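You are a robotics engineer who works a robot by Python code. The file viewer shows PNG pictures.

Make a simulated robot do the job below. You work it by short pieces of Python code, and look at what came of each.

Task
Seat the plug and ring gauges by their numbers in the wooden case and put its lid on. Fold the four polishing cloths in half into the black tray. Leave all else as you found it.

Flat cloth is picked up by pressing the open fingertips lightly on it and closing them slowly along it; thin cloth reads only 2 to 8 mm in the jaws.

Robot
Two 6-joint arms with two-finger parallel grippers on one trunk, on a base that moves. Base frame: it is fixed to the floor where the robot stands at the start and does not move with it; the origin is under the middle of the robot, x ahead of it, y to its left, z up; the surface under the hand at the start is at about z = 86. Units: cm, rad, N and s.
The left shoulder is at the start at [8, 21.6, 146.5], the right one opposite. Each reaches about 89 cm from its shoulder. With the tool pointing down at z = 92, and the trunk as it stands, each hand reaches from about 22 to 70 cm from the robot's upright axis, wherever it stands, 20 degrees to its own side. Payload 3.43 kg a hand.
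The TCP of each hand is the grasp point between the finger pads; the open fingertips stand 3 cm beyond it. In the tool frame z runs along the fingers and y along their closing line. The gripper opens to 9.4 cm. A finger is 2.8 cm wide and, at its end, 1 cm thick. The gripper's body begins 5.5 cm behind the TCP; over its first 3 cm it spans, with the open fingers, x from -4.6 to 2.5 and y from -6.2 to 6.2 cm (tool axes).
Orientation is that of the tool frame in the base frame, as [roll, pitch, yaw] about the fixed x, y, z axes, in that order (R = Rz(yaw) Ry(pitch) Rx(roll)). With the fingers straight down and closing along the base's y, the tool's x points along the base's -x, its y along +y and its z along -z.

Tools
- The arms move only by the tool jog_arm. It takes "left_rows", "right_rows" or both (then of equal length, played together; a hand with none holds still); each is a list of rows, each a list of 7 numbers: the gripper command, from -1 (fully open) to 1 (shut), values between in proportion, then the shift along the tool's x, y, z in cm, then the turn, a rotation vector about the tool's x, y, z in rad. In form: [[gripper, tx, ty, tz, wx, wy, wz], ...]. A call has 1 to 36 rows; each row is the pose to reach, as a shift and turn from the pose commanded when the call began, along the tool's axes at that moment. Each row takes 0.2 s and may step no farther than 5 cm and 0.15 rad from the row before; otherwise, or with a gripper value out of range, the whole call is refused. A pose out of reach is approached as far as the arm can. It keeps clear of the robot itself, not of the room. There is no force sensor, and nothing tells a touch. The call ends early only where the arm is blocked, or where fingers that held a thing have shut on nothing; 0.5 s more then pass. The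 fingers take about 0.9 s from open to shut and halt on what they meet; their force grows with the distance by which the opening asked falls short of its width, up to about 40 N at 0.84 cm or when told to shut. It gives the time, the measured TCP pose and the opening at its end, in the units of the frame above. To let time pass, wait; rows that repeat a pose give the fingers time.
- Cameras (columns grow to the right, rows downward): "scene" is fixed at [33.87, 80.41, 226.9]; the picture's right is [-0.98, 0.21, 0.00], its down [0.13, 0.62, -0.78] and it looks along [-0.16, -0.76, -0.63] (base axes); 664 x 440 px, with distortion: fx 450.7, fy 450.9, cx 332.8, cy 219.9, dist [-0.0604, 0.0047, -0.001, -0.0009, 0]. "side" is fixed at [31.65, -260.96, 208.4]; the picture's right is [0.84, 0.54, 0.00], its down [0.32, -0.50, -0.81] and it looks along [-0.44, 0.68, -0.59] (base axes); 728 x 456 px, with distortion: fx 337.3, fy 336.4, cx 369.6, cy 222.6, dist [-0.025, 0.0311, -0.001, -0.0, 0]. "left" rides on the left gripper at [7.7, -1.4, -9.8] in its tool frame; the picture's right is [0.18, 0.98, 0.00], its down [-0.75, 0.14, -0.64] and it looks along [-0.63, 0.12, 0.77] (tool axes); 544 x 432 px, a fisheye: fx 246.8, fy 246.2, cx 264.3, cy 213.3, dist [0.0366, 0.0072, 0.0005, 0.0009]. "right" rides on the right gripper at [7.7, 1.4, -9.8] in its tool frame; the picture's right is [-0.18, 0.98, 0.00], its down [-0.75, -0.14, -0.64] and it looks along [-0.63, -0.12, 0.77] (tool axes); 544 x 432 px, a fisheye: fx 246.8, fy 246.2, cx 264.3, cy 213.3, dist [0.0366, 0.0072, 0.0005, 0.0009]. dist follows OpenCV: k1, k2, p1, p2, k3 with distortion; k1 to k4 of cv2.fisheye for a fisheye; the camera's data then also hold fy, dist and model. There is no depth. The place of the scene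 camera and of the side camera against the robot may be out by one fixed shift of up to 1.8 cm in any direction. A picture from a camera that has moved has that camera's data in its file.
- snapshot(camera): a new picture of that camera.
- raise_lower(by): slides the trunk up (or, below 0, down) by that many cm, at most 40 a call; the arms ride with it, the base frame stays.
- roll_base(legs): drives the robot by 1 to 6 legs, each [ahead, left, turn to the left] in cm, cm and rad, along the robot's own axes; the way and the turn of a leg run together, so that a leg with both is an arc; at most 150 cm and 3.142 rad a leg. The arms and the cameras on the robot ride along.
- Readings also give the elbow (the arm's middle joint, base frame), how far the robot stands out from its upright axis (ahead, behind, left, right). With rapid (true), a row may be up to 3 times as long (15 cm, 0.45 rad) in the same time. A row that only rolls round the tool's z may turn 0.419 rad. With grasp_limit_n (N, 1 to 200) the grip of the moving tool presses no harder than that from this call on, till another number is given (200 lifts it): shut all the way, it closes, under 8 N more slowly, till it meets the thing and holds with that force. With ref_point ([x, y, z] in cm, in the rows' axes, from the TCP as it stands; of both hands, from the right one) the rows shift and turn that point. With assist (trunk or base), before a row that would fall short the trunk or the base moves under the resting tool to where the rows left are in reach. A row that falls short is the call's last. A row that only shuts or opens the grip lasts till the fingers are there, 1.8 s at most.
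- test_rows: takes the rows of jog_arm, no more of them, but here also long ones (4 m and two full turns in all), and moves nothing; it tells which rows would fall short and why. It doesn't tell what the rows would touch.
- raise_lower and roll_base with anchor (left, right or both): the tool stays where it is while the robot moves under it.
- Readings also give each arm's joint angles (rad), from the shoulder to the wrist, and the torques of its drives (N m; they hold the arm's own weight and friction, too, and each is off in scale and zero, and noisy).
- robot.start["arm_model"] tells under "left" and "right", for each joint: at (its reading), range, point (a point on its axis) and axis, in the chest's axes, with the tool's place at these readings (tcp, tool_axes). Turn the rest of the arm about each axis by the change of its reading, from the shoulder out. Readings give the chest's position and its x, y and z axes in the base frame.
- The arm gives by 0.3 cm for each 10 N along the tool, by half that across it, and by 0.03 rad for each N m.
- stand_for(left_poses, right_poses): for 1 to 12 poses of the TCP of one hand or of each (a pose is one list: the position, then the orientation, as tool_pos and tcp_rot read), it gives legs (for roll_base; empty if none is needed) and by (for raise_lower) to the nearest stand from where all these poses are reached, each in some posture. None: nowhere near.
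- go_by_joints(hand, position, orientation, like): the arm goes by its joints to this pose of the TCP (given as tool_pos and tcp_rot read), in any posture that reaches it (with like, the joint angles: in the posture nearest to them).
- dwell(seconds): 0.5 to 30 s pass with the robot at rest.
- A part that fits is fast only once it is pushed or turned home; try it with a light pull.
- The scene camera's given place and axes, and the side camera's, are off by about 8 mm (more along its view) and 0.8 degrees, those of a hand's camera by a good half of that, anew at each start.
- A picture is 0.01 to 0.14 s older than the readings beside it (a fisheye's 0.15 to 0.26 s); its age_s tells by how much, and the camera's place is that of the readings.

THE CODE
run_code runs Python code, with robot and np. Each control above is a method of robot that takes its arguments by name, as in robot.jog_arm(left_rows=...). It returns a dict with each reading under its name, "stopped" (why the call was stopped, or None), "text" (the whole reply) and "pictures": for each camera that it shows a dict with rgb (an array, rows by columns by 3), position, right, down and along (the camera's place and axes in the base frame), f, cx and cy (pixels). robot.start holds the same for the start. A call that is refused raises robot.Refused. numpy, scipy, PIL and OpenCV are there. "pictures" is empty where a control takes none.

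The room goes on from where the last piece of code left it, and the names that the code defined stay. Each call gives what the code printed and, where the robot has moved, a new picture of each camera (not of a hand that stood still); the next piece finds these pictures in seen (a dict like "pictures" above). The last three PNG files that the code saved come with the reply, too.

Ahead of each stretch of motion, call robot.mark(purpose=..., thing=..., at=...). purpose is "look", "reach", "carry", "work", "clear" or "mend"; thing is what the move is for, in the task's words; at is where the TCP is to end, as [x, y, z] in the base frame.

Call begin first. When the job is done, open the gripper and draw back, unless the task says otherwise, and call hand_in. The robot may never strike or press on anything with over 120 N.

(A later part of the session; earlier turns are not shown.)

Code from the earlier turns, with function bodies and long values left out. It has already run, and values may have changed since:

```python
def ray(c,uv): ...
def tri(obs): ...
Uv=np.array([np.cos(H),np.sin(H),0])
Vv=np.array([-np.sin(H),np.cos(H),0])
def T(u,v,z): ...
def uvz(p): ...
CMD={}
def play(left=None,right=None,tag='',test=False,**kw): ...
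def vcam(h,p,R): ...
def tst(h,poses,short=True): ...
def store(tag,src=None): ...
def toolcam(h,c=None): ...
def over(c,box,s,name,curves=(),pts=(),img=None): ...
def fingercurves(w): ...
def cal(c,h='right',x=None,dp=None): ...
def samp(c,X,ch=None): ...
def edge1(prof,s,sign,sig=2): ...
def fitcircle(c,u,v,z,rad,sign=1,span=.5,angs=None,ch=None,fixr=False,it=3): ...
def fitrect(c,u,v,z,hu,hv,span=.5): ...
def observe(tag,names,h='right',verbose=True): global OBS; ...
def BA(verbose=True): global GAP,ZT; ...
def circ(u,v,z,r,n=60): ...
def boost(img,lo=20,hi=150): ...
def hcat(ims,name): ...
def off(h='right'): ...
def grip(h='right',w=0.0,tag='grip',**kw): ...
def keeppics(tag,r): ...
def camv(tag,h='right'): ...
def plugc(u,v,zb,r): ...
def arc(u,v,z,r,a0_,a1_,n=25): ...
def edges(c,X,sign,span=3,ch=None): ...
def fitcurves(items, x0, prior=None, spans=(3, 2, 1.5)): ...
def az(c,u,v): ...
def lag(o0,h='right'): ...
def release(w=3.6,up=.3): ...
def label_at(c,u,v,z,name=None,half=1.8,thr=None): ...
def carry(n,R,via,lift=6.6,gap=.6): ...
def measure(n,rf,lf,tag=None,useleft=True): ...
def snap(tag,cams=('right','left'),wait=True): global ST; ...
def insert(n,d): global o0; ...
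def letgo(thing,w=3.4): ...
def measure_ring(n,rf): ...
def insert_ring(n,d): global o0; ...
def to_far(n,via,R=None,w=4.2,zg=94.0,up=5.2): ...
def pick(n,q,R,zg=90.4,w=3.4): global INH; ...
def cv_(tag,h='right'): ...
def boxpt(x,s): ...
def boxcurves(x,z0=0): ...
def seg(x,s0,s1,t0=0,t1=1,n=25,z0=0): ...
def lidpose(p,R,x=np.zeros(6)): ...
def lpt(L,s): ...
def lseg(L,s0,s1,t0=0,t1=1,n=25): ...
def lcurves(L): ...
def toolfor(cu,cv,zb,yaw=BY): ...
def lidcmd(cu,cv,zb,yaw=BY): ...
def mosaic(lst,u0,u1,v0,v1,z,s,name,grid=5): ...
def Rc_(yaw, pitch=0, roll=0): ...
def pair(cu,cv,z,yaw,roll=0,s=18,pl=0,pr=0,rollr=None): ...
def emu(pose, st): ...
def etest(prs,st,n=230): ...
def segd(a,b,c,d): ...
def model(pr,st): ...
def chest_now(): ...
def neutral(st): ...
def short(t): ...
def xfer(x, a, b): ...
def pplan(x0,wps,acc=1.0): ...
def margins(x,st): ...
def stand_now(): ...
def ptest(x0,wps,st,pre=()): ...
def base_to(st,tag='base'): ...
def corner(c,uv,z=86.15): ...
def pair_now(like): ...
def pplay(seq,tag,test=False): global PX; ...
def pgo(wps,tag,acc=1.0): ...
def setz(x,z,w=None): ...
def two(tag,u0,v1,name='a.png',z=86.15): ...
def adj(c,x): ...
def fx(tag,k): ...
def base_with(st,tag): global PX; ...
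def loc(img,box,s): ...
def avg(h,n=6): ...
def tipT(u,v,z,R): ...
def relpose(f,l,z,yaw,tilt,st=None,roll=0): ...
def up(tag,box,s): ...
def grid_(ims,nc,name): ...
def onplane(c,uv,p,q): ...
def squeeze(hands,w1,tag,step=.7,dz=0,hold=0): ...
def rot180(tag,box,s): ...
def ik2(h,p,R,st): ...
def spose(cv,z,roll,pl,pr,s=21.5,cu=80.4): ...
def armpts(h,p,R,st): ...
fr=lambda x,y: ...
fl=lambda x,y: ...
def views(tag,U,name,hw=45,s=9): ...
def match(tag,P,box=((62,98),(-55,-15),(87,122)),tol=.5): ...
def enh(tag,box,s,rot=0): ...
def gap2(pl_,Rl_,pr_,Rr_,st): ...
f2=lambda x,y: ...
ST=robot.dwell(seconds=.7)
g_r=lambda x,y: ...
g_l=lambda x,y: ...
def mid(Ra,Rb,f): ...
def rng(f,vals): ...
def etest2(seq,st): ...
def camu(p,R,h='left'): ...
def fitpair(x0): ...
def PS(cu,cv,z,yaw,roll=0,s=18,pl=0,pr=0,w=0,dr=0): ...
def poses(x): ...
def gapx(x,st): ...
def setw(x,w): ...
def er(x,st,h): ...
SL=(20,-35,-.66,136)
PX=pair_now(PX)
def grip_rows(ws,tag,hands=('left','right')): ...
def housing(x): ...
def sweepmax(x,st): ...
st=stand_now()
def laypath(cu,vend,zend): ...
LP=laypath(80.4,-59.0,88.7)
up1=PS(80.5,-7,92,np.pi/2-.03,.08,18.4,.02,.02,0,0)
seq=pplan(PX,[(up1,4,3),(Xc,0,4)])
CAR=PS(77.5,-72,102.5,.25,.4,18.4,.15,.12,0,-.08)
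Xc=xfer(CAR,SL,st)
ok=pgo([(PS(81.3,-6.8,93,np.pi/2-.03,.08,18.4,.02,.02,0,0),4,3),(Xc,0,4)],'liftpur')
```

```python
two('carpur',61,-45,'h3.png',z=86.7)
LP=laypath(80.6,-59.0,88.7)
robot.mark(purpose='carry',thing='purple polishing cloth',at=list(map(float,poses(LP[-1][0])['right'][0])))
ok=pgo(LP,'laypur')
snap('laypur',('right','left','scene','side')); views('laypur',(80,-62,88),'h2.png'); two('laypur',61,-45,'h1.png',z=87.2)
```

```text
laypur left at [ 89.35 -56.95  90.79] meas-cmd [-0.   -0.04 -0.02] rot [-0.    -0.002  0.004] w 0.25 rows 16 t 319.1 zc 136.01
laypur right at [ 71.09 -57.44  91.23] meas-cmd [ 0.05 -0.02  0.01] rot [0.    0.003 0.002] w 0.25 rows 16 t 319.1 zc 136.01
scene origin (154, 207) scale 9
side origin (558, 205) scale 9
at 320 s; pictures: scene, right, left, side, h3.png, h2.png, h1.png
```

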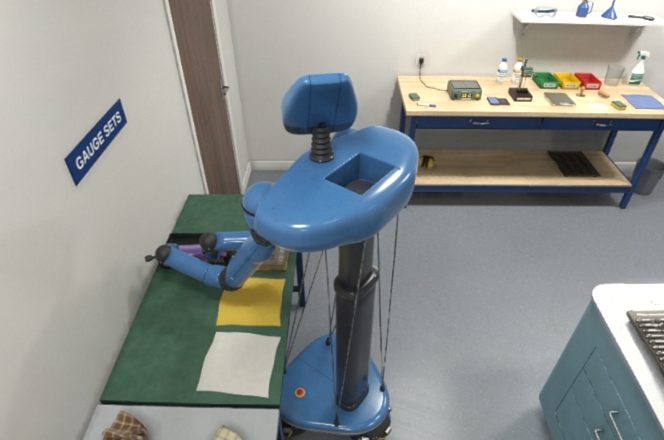

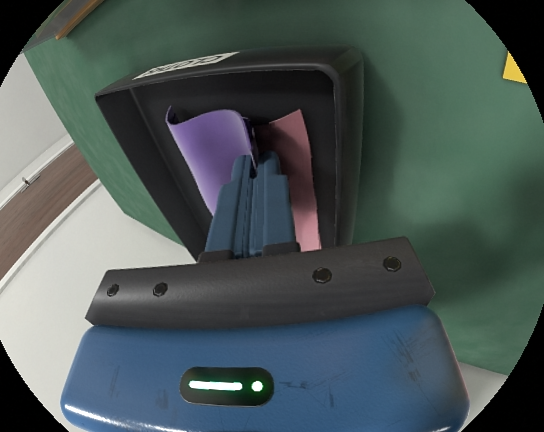

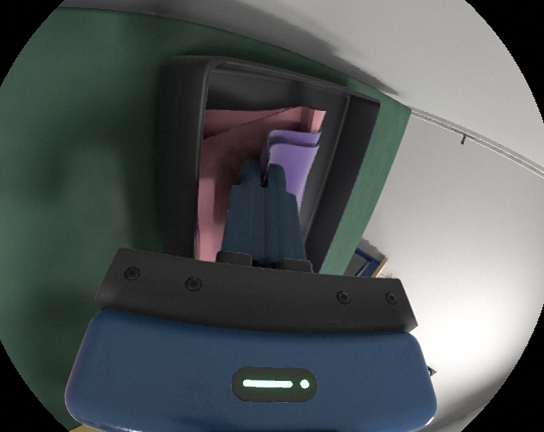

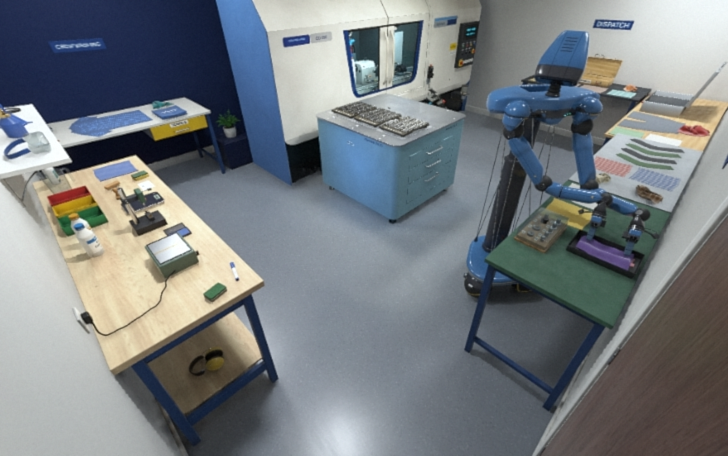

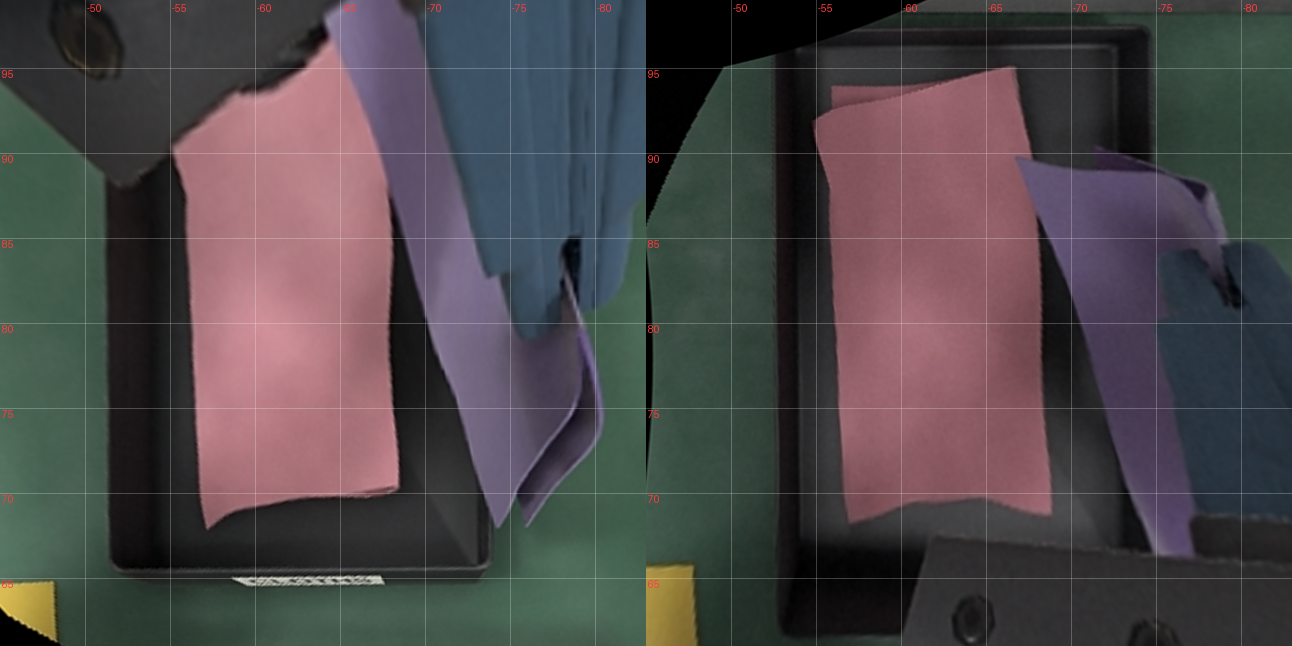

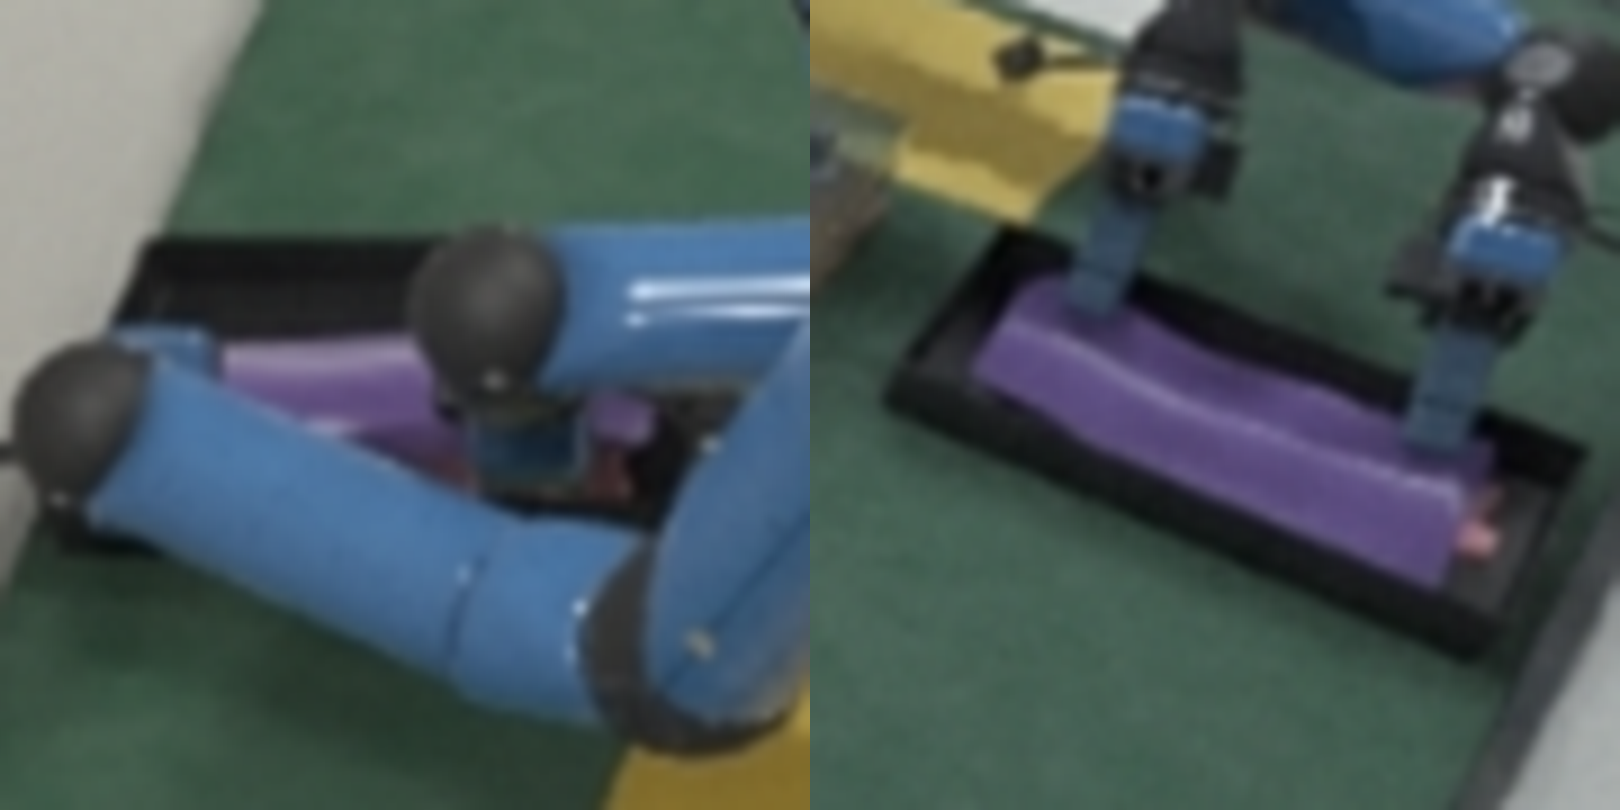

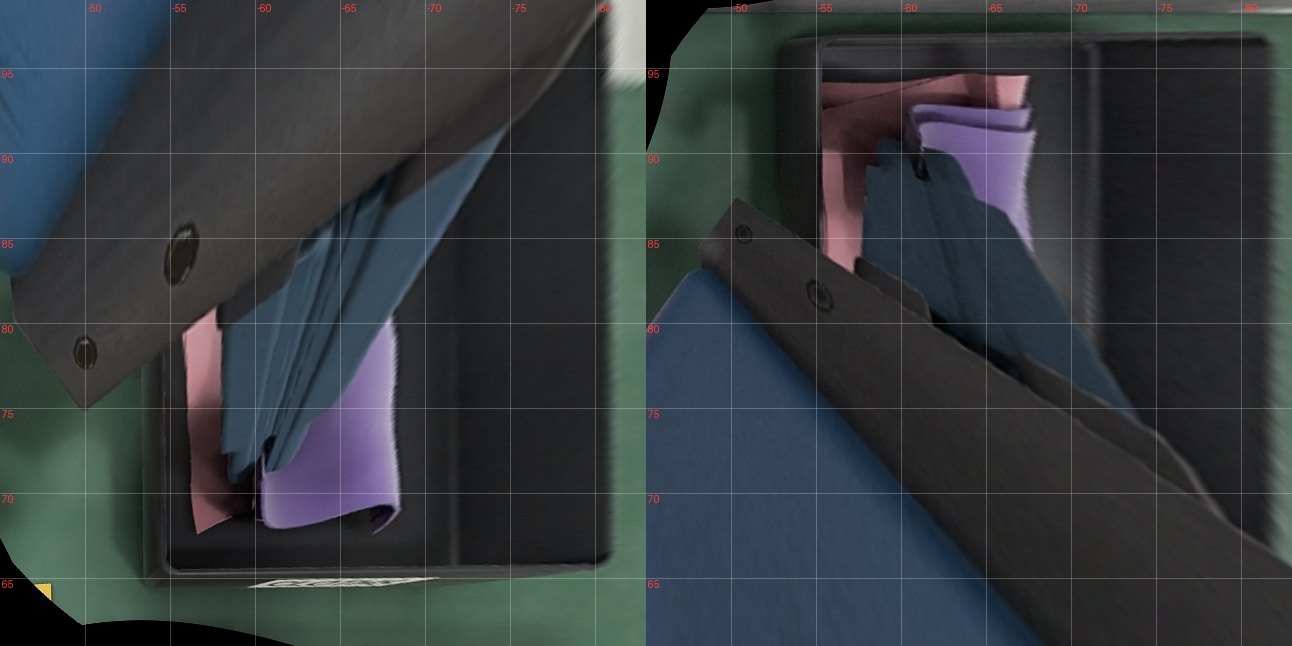

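```python
grid_([up('laypur_right',(150,85,330,205),5),up('laypur_left',(190,90,370,210),5)],2,'h1.png')
grid_([up('laypur_side',(565,225,645,280),12),up('laypur_scene',(165,228,245,283),12)],2,'h2.png')
```

```text
at 320 s; pictures: h1.png, h2.png
```

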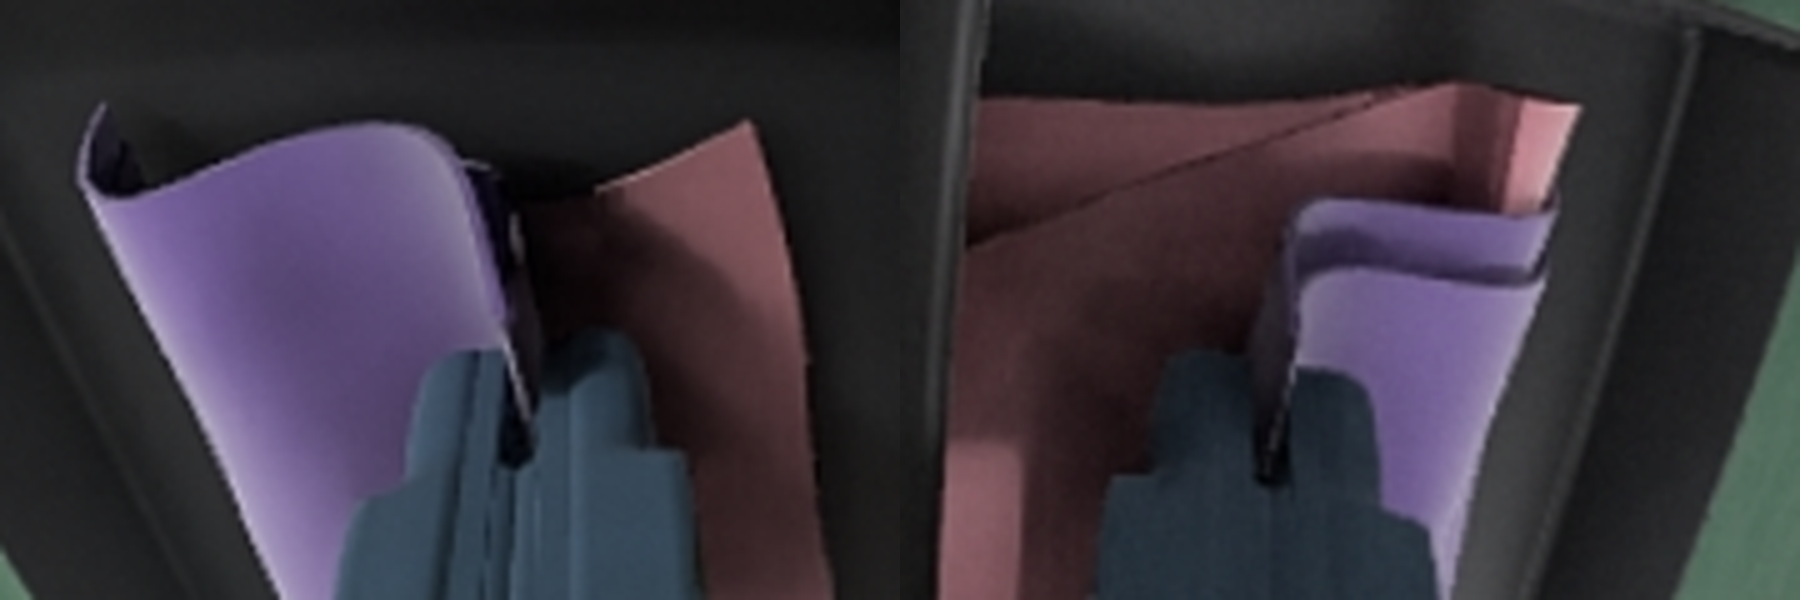

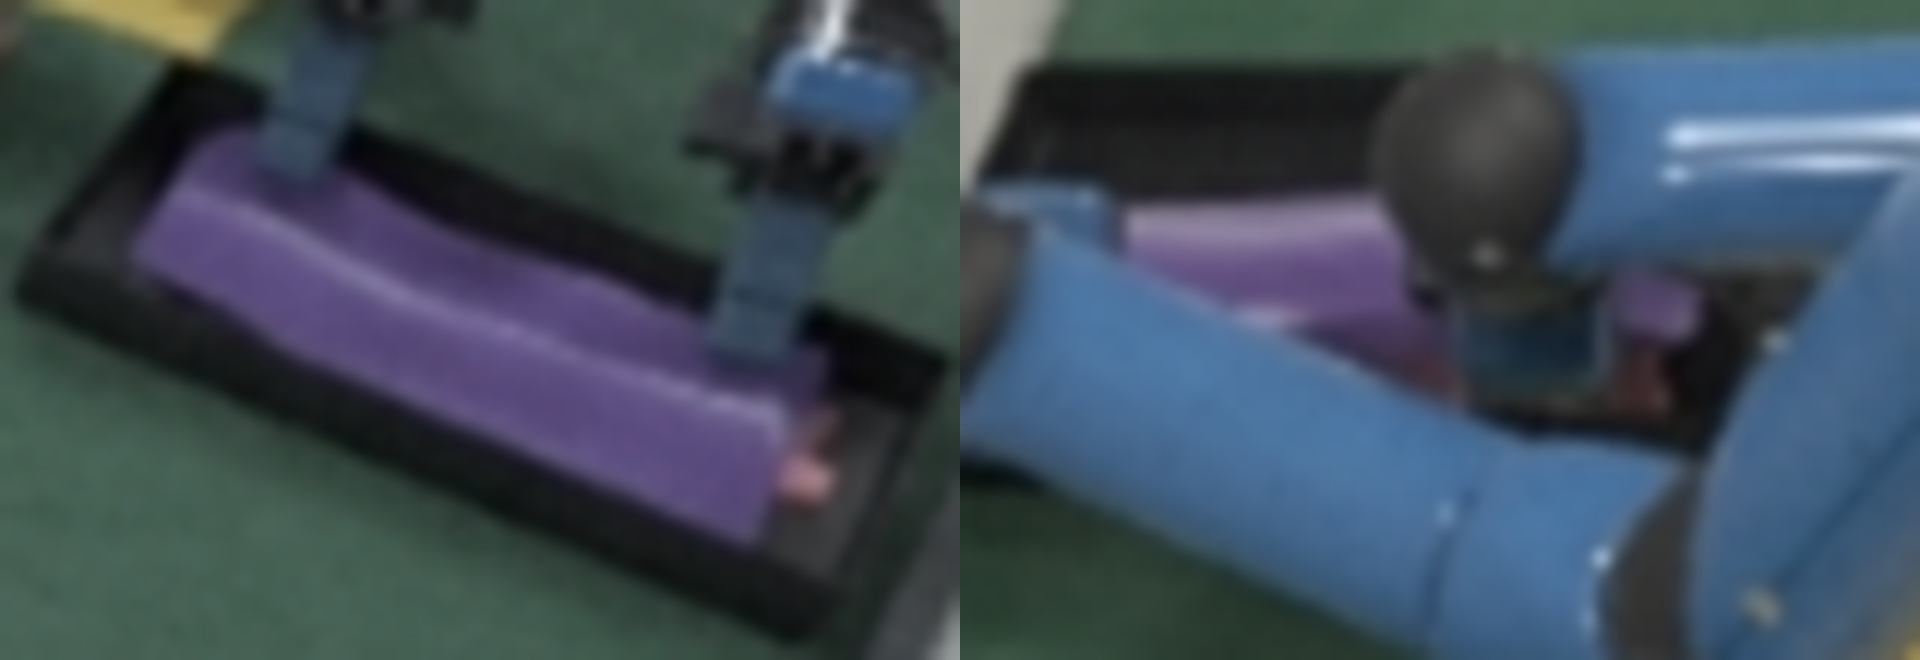

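```python
def onu(c,uv,u):
    r=ray(c,uv); X=c['position']+r*(u-uvz(c['position'])[0])/(r@Uv); return uvz(X)
cr=cv_('laypur','right'); cl=cv_('laypur','left'); cs=fx('laypur','side')
print('near end (u=68)')
for px in [(105,102),(78,175),(115,197),(250,152),(370,123),(450,150),(490,290)]:
    print(px,onu(cr,(150+px[0]/5-.5,85+px[1]/5-.5),68.0).round(1))
print('far end')
for px,u in [((1545,278),92.6),((1330,270),92.6),((1558,205),92.8),((1320,200),92.8),((1580,106),94),((1520,98),94),((1460,82),94),((1350,100),94)]:
    print(px,onu(cl,(190+(px[0]-900)/5-.5,90+px[1]/5-.5),u).round(1))
X,e=tri([(cr,(150+105/5-.5,85+102/5-.5)),(cs,(565+130/12-.5,225+255/12-.5))]); print('near corner',uvz(X).round(1),e)
X,e=tri([(cr,(150+95/5-.5,85+192/5-.5)),(cs,(565+178/12-.5,225+190/12-.5))]); print('near crest',uvz(X).round(1),e)
X,e=tri([(cl,(190+640/5-.5,90+280/5-.5)),(cs,(565+782/12-.5,225+415/12-.5))]); print('far crest',uvz(X).round(1),e)
X,e=tri([(cl,(190+680/5-.5,90+106/5-.5)),(cs,(565+830/12-.5,225+480/12-.5))]); print('pink far loop',uvz(X).round(1),e)
print(onu(cs,(565+755/12-.5,225+542/12-.5),92.6).round(1))
```

```text
near end (u=68)
(105, 102) [ 68.  -68.2  86.4]
(78, 175) [ 68.  -66.1  88.7]
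(115, 197) [ 68.  -64.6  89.2]
(250, 152) [ 68.  -63.3  87.9]
(370, 123) [ 68.  -61.9  87. ]
(450, 150) [ 68.  -60.2  87.6]
(490, 290) [ 68.  -57.9  90.2]
far end
(1545, 278) [ 92.6 -62.6  90. ]
(1330, 270) [ 92.6 -59.1  89.1]
(1558, 205) [ 92.8 -67.2  87.4]
(1320, 200) [ 92.8 -61.3  87. ]
(1580, 106) [ 94.  -74.3  83.5]
(1520, 98) [ 94.  -71.6  83.5]
(1460, 82) [ 94.  -71.2  82.1]
(1350, 100) [ 94.  -63.2  85.6]
near corner [ 67.7 -67.2  87.1] [0.01, 0.01]
near crest [ 67.9 -64.5  89.5] [0.14, 0.14]
far crest [ 92.1 -62.9  89.8] [0.34, 0.34]
pink far loop [ 94.6 -64.4  88.8] [0.22, 0.22]
[ 92.6 -85.3  98.6]
at 320 s; pictures: none, as the robot has not moved
```

```python
cr=cv_('carpur','right'); cl=cv_('carpur','left'); cs=fx('carpur','side'); cc=fx('carpur','scene')
x=np.array([77.92,-70.95,102.47,.27]); d=np.array([np.cos(x[3]),np.sin(x[3])]); n=np.array([-d[1],d[0]])
def online(c,uv,a):
    r=ray(c,uv); D=d[0]*Uv+d[1]*Vv; P=T(x[0],x[1],0)+a*D; X=c['position']+r*((P-c['position'])@D)/(r@D); U=uvz(X); return np.round([(U[:2]-x[:2])@n,x[2]-U[2]],1)
for a in (-12.5,-13.3): print('near',a,[online(cr,p,a) for p in ((296,74),(283,72),(243,108),(252,122),(252,148))])
for a in (12.5,11.7): print('far',a,[online(cl,p,a) for p in ((202,96),(240,108),(272,135))])
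for nm,o in (('far bottom-flap',[(cl,(202,96)),(cc,(160+168/9-.5,186+483/9-.5))]),('far top-flap',[(cl,(240,108)),(cs,(554+655/9-.5,202+508/9-.5))]),('near top',[(cr,(283,72)),(cs,(554+155/9-.5,202+385/9-.5))]),('near bottom',[(cr,(296,74)),(cc,(160+658/9-.5,186+385/9-.5))])):
    X,e=tri(o); U=uvz(X); print(nm,'along',round((U[:2]-x[:2])@d,1),'left',round((U[:2]-x[:2])@n,1),'below',round(x[2]-U[2],1),e)
```

```text
near -12.5 [array([0.8, 8.9]), array([-0.5,  9.8]), array([-1.2,  2.4]), array([0.1, 0.4]), array([ 1. , -2.2])]
near -13.3 [array([1.5, 6.1]), array([0.4, 6.9]), array([-0.3,  0.5]), array([ 0.9, -1.2]), array([ 1.6, -3.4])]
far 12.5 [array([ 0.8, 15.6]), array([-1.2,  8.6]), array([ 0.1, -0.4])]
far 11.7 [array([-0.7, 22.7]), array([-3.3, 14. ]), array([-1.7,  2.7])]
far bottom-flap along 13.0 left 2.0 below 9.7 [0.14, 0.14]
far top-flap along 12.4 left -1.3 below 8.8 [0.03, 0.03]
near top along -12.3 left -0.7 below 10.5 [0.01, 0.01]
near bottom along -12.1 left 0.6 below 9.8 [0.17, 0.17]
at 320 s; pictures: none, as the robot has not moved
```

```python
U1=PS(80.8,-63.5,93.5,0,.62,18.4,.15,.08,0,-.17); U2=PS(81,-68,98.5,0,.45,18.4,.15,.06,0,-.1); U3=PS(81,-70.0,101,0,.35,18.4,.15,.1,0,-.08)
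robot.mark(purpose='mend',thing='purple polishing cloth',at=list(map(float,poses(U3)['right'][0])))
ok=pgo([(U1,3,2.2),(U2,2,2.2),(U3,0,2)],'uppur')
snap('uppur',('right','left','scene','side')); views('uppur',(80,-64,90),'h2.png'); two('uppur',61,-45,'h1.png',z=86.7)
```

```text
uppur left at [ 89.78 -68.97 103.79] meas-cmd [0.03 0.01 0.  ] rot [-0.003  0.     0.002] w 0.25 rows 10 t 322.0 zc 136.01
uppur right at [ 71.53 -69.21 103.87] meas-cmd [ 0.03 -0.01 -0.01] rot [-0.002 -0.001  0.002] w 0.25 rows 10 t 322.0 zc 136.01
scene origin (154, 201) scale 9
side origin (558, 204) scale 9
at 323 s; pictures: scene, right, left, side, h2.png, h1.png
```

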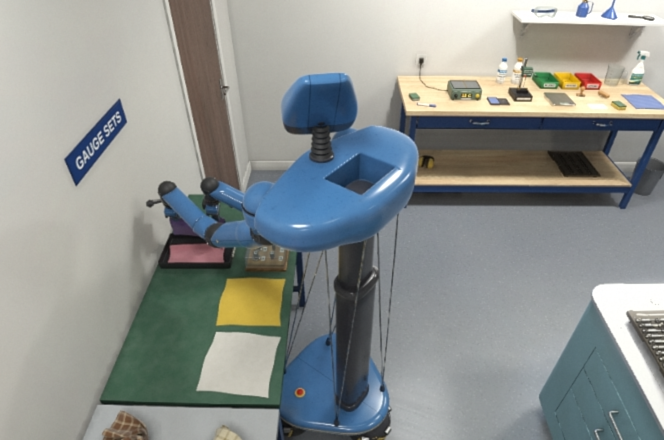

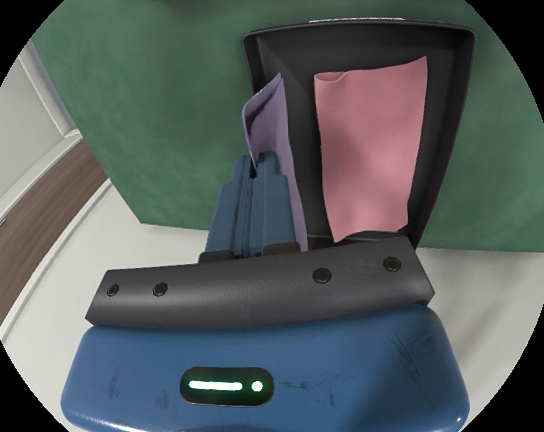

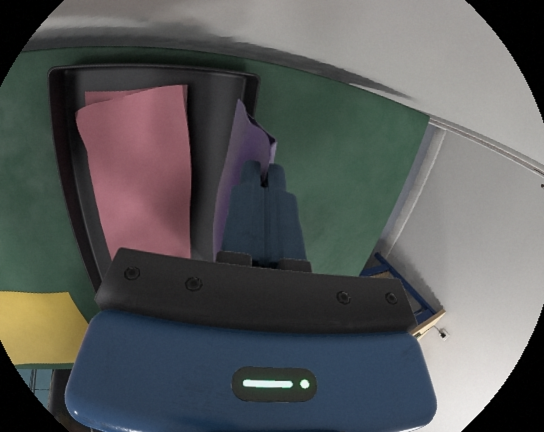

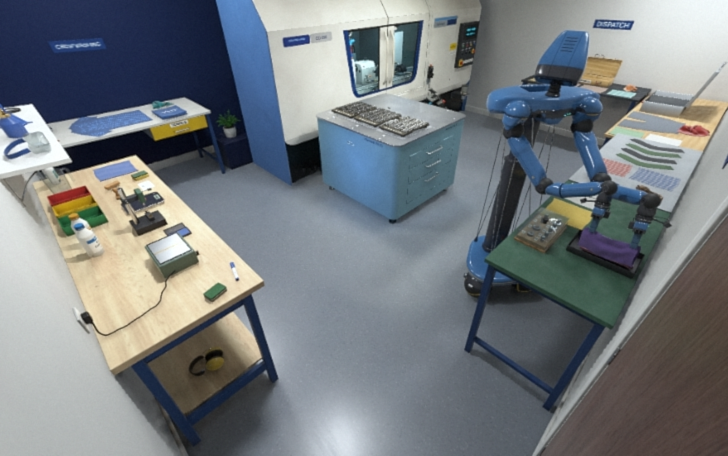

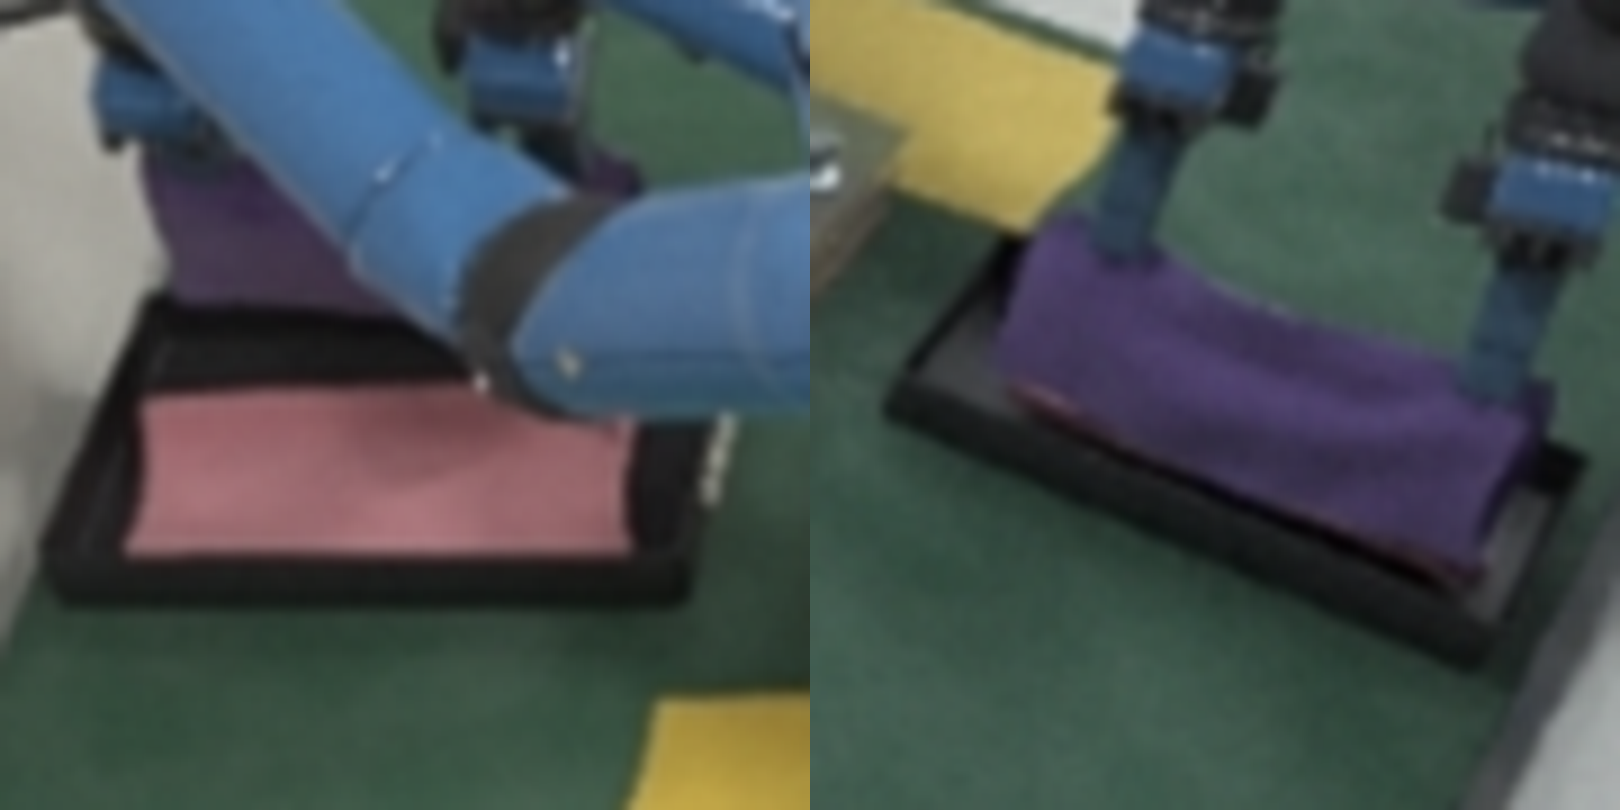

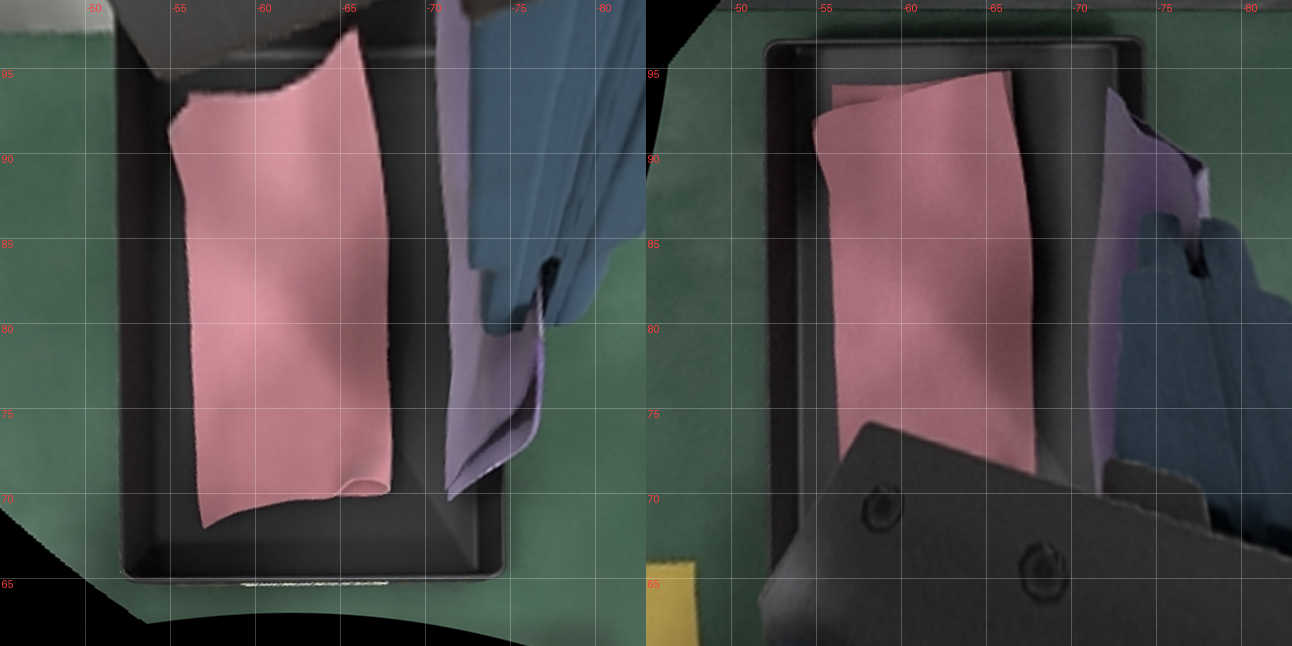

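```python
def laypath2(cu,ve,ze,zend,dv=10.2):
    return [(PS(cu,ve+.3,ze+10.9,0,.35,18.4,.15,.06,0,-.08),1.2,2),(PS(cu,ve+2.3,ze+9.3,0,.42,18.4,.15,.05,0,-.1),1.5,1.6),(PS(cu,ve+6.2,ze+6.9,0,.56,18.4,.15,.07,0,-.15),2.5,1.8),
            (PS(cu,ve+dv-1.1,zend+1.4,0,.72,18.4,.15,.1,0,-.2),1,1.6),(PS(cu,ve+dv,zend,0,.78,18.4,.15,.12,0,-.22),0,1.4)]
LP=laypath2(80.9,-71.5,86.3,88.8)
robot.mark(purpose='carry',thing='purple polishing cloth',at=list(map(float,poses(LP[-1][0])['right'][0])))
print(max(housing(x[0])[0] for x in LP).round(1))
ok=pgo(LP,'laypur2')
snap('laypur2',('right','left','scene','side'))
def endviews(tag):
    grid_([up(tag+'_right',(150,75,340,205),5),up(tag+'_left',(190,80,380,210),5)],2,'h1.png')
    grid_([up(tag+'_side',(565,225,645,280),12),up(tag+'_scene',(160,228,240,283),12)],2,'h2.png')
endviews('laypur2')
```

```text
100.6
laypur2 left at [ 89.67 -59.15  90.93] meas-cmd [0.02 0.06 0.02] rot [-0.003 -0.001  0.002] w 0.25 rows 12 t 325.4 zc 136.01
laypur2 right at [ 71.31 -59.73  91.27] meas-cmd [-0.03 -0.01 -0.05] rot [0.002 0.002 0.006] w 0.25 rows 12 t 325.4 zc 136.01
at 326 s; pictures: scene, right, left, side, h1.png, h2.png
```

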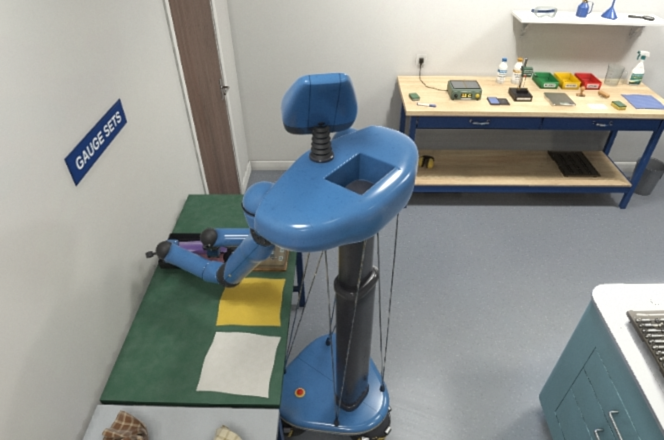

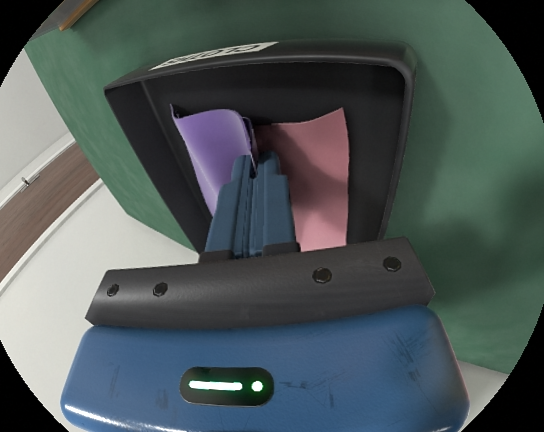

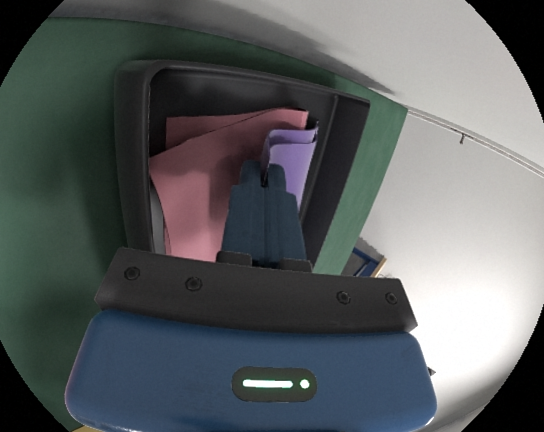

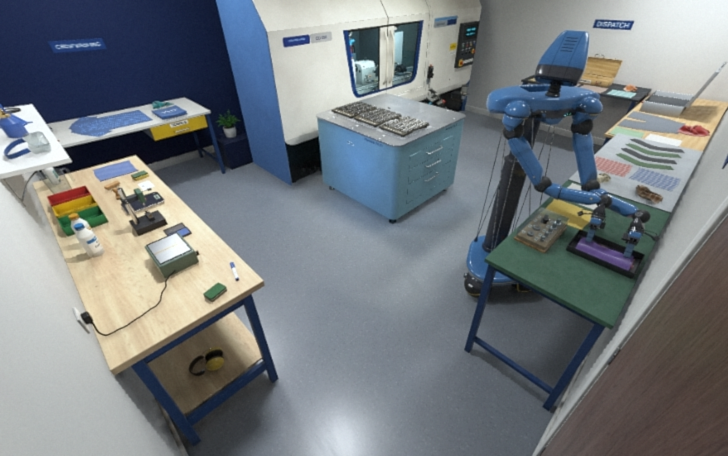

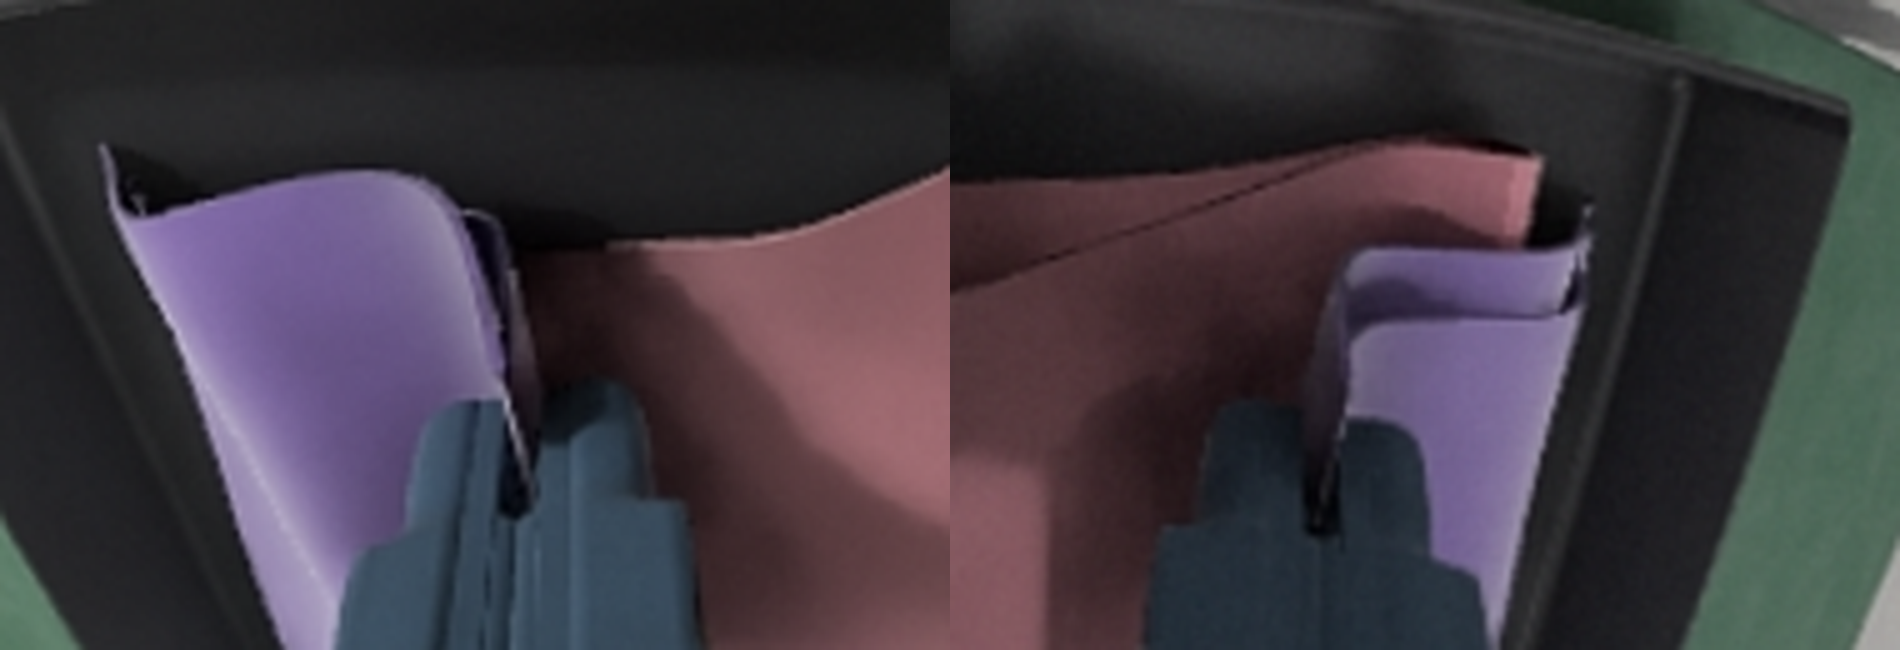

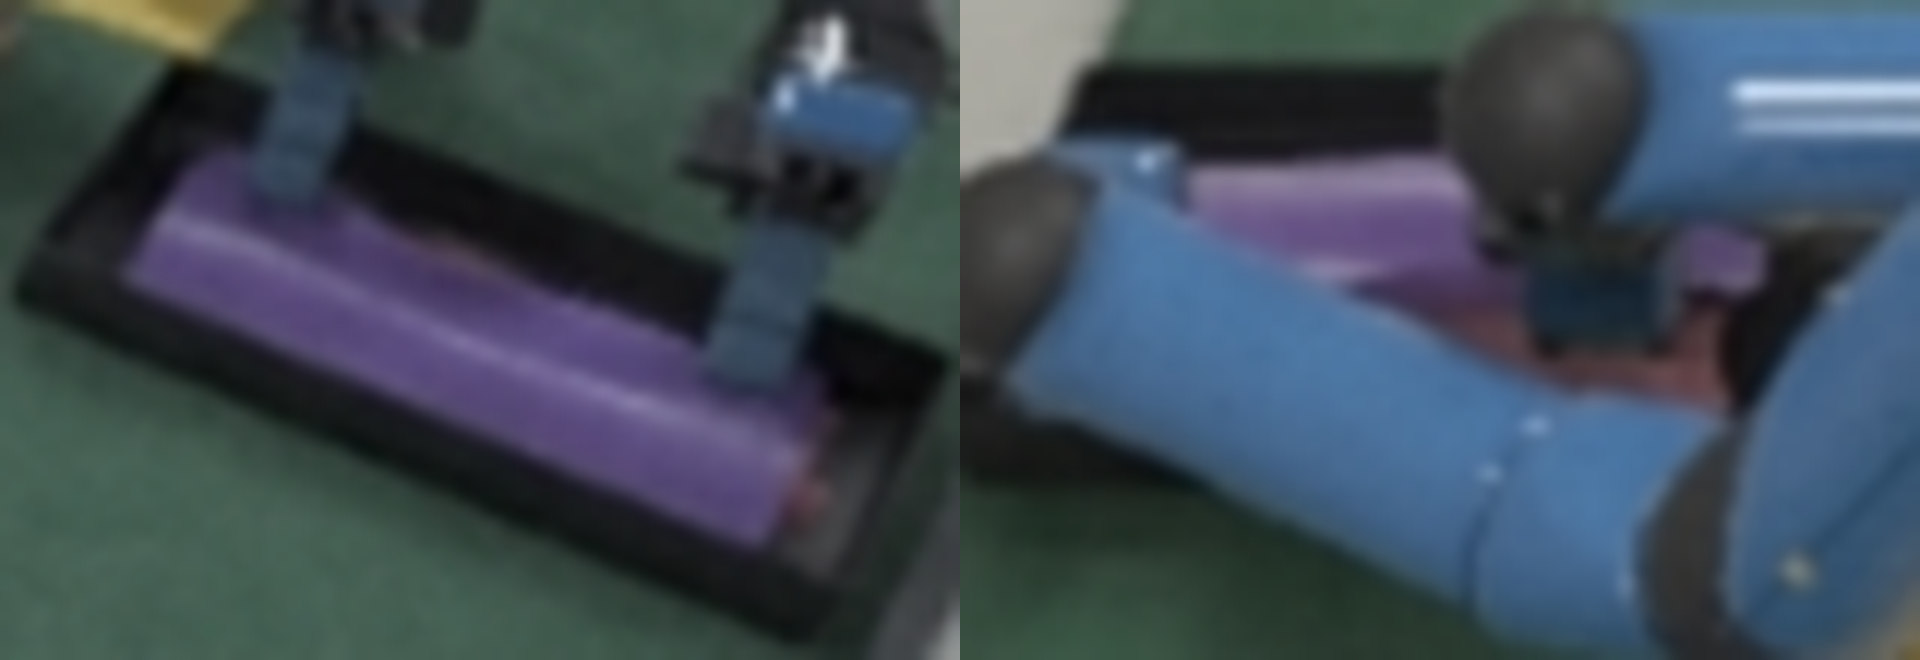

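```python
def release(tag,thing,R3=None):
    x=PX.copy()
    R1=x.copy(); R1[1]+=.3; R1[2]+=.1; R1[8]=1.9
    R2=x.copy(); R2[1]+=3.4; R2[2]+=3.1; R2[4]-=.05; R2[8]=2.6
    if R3 is None: R3=PS(78.5,-55,99,0.2,.45,19,0.2,0.2,4.5,-.12)
    robot.mark(purpose='clear',thing=thing,at=list(map(float,poses(R3)['right'][0])))
    seq=[R1]*3+pplan(R1,[(R2,2,2),(R3,0,3.5)])
    t=short(pplay(seq,'',True)['text']); print(t,max(housing(y)[0] for y in seq).round(1))
    if t=='ok': pplay(seq,tag)
release('relpur','purple polishing cloth')
snap('pur',('right','left','scene','side')); endviews('pur'); two('pur',61,-45,'h3.png',z=87.5)
```

```text
ok 100.6
relpur left at [ 86.94 -52.04 101.64] meas-cmd [-0.04 -0.06 -0.01] rot [-0.001  0.004 -0.002] w 4.36 rows 11 t 329.0 zc 136.01
relpur right at [ 68.43 -56.11 101.79] meas-cmd [ 0.01 -0.04  0.01] rot [-0.    -0.001 -0.004] w 4.36 rows 11 t 329.0 zc 136.01
at 330 s; pictures: scene, right, left, side, h1.png, h2.png, h3.png
```

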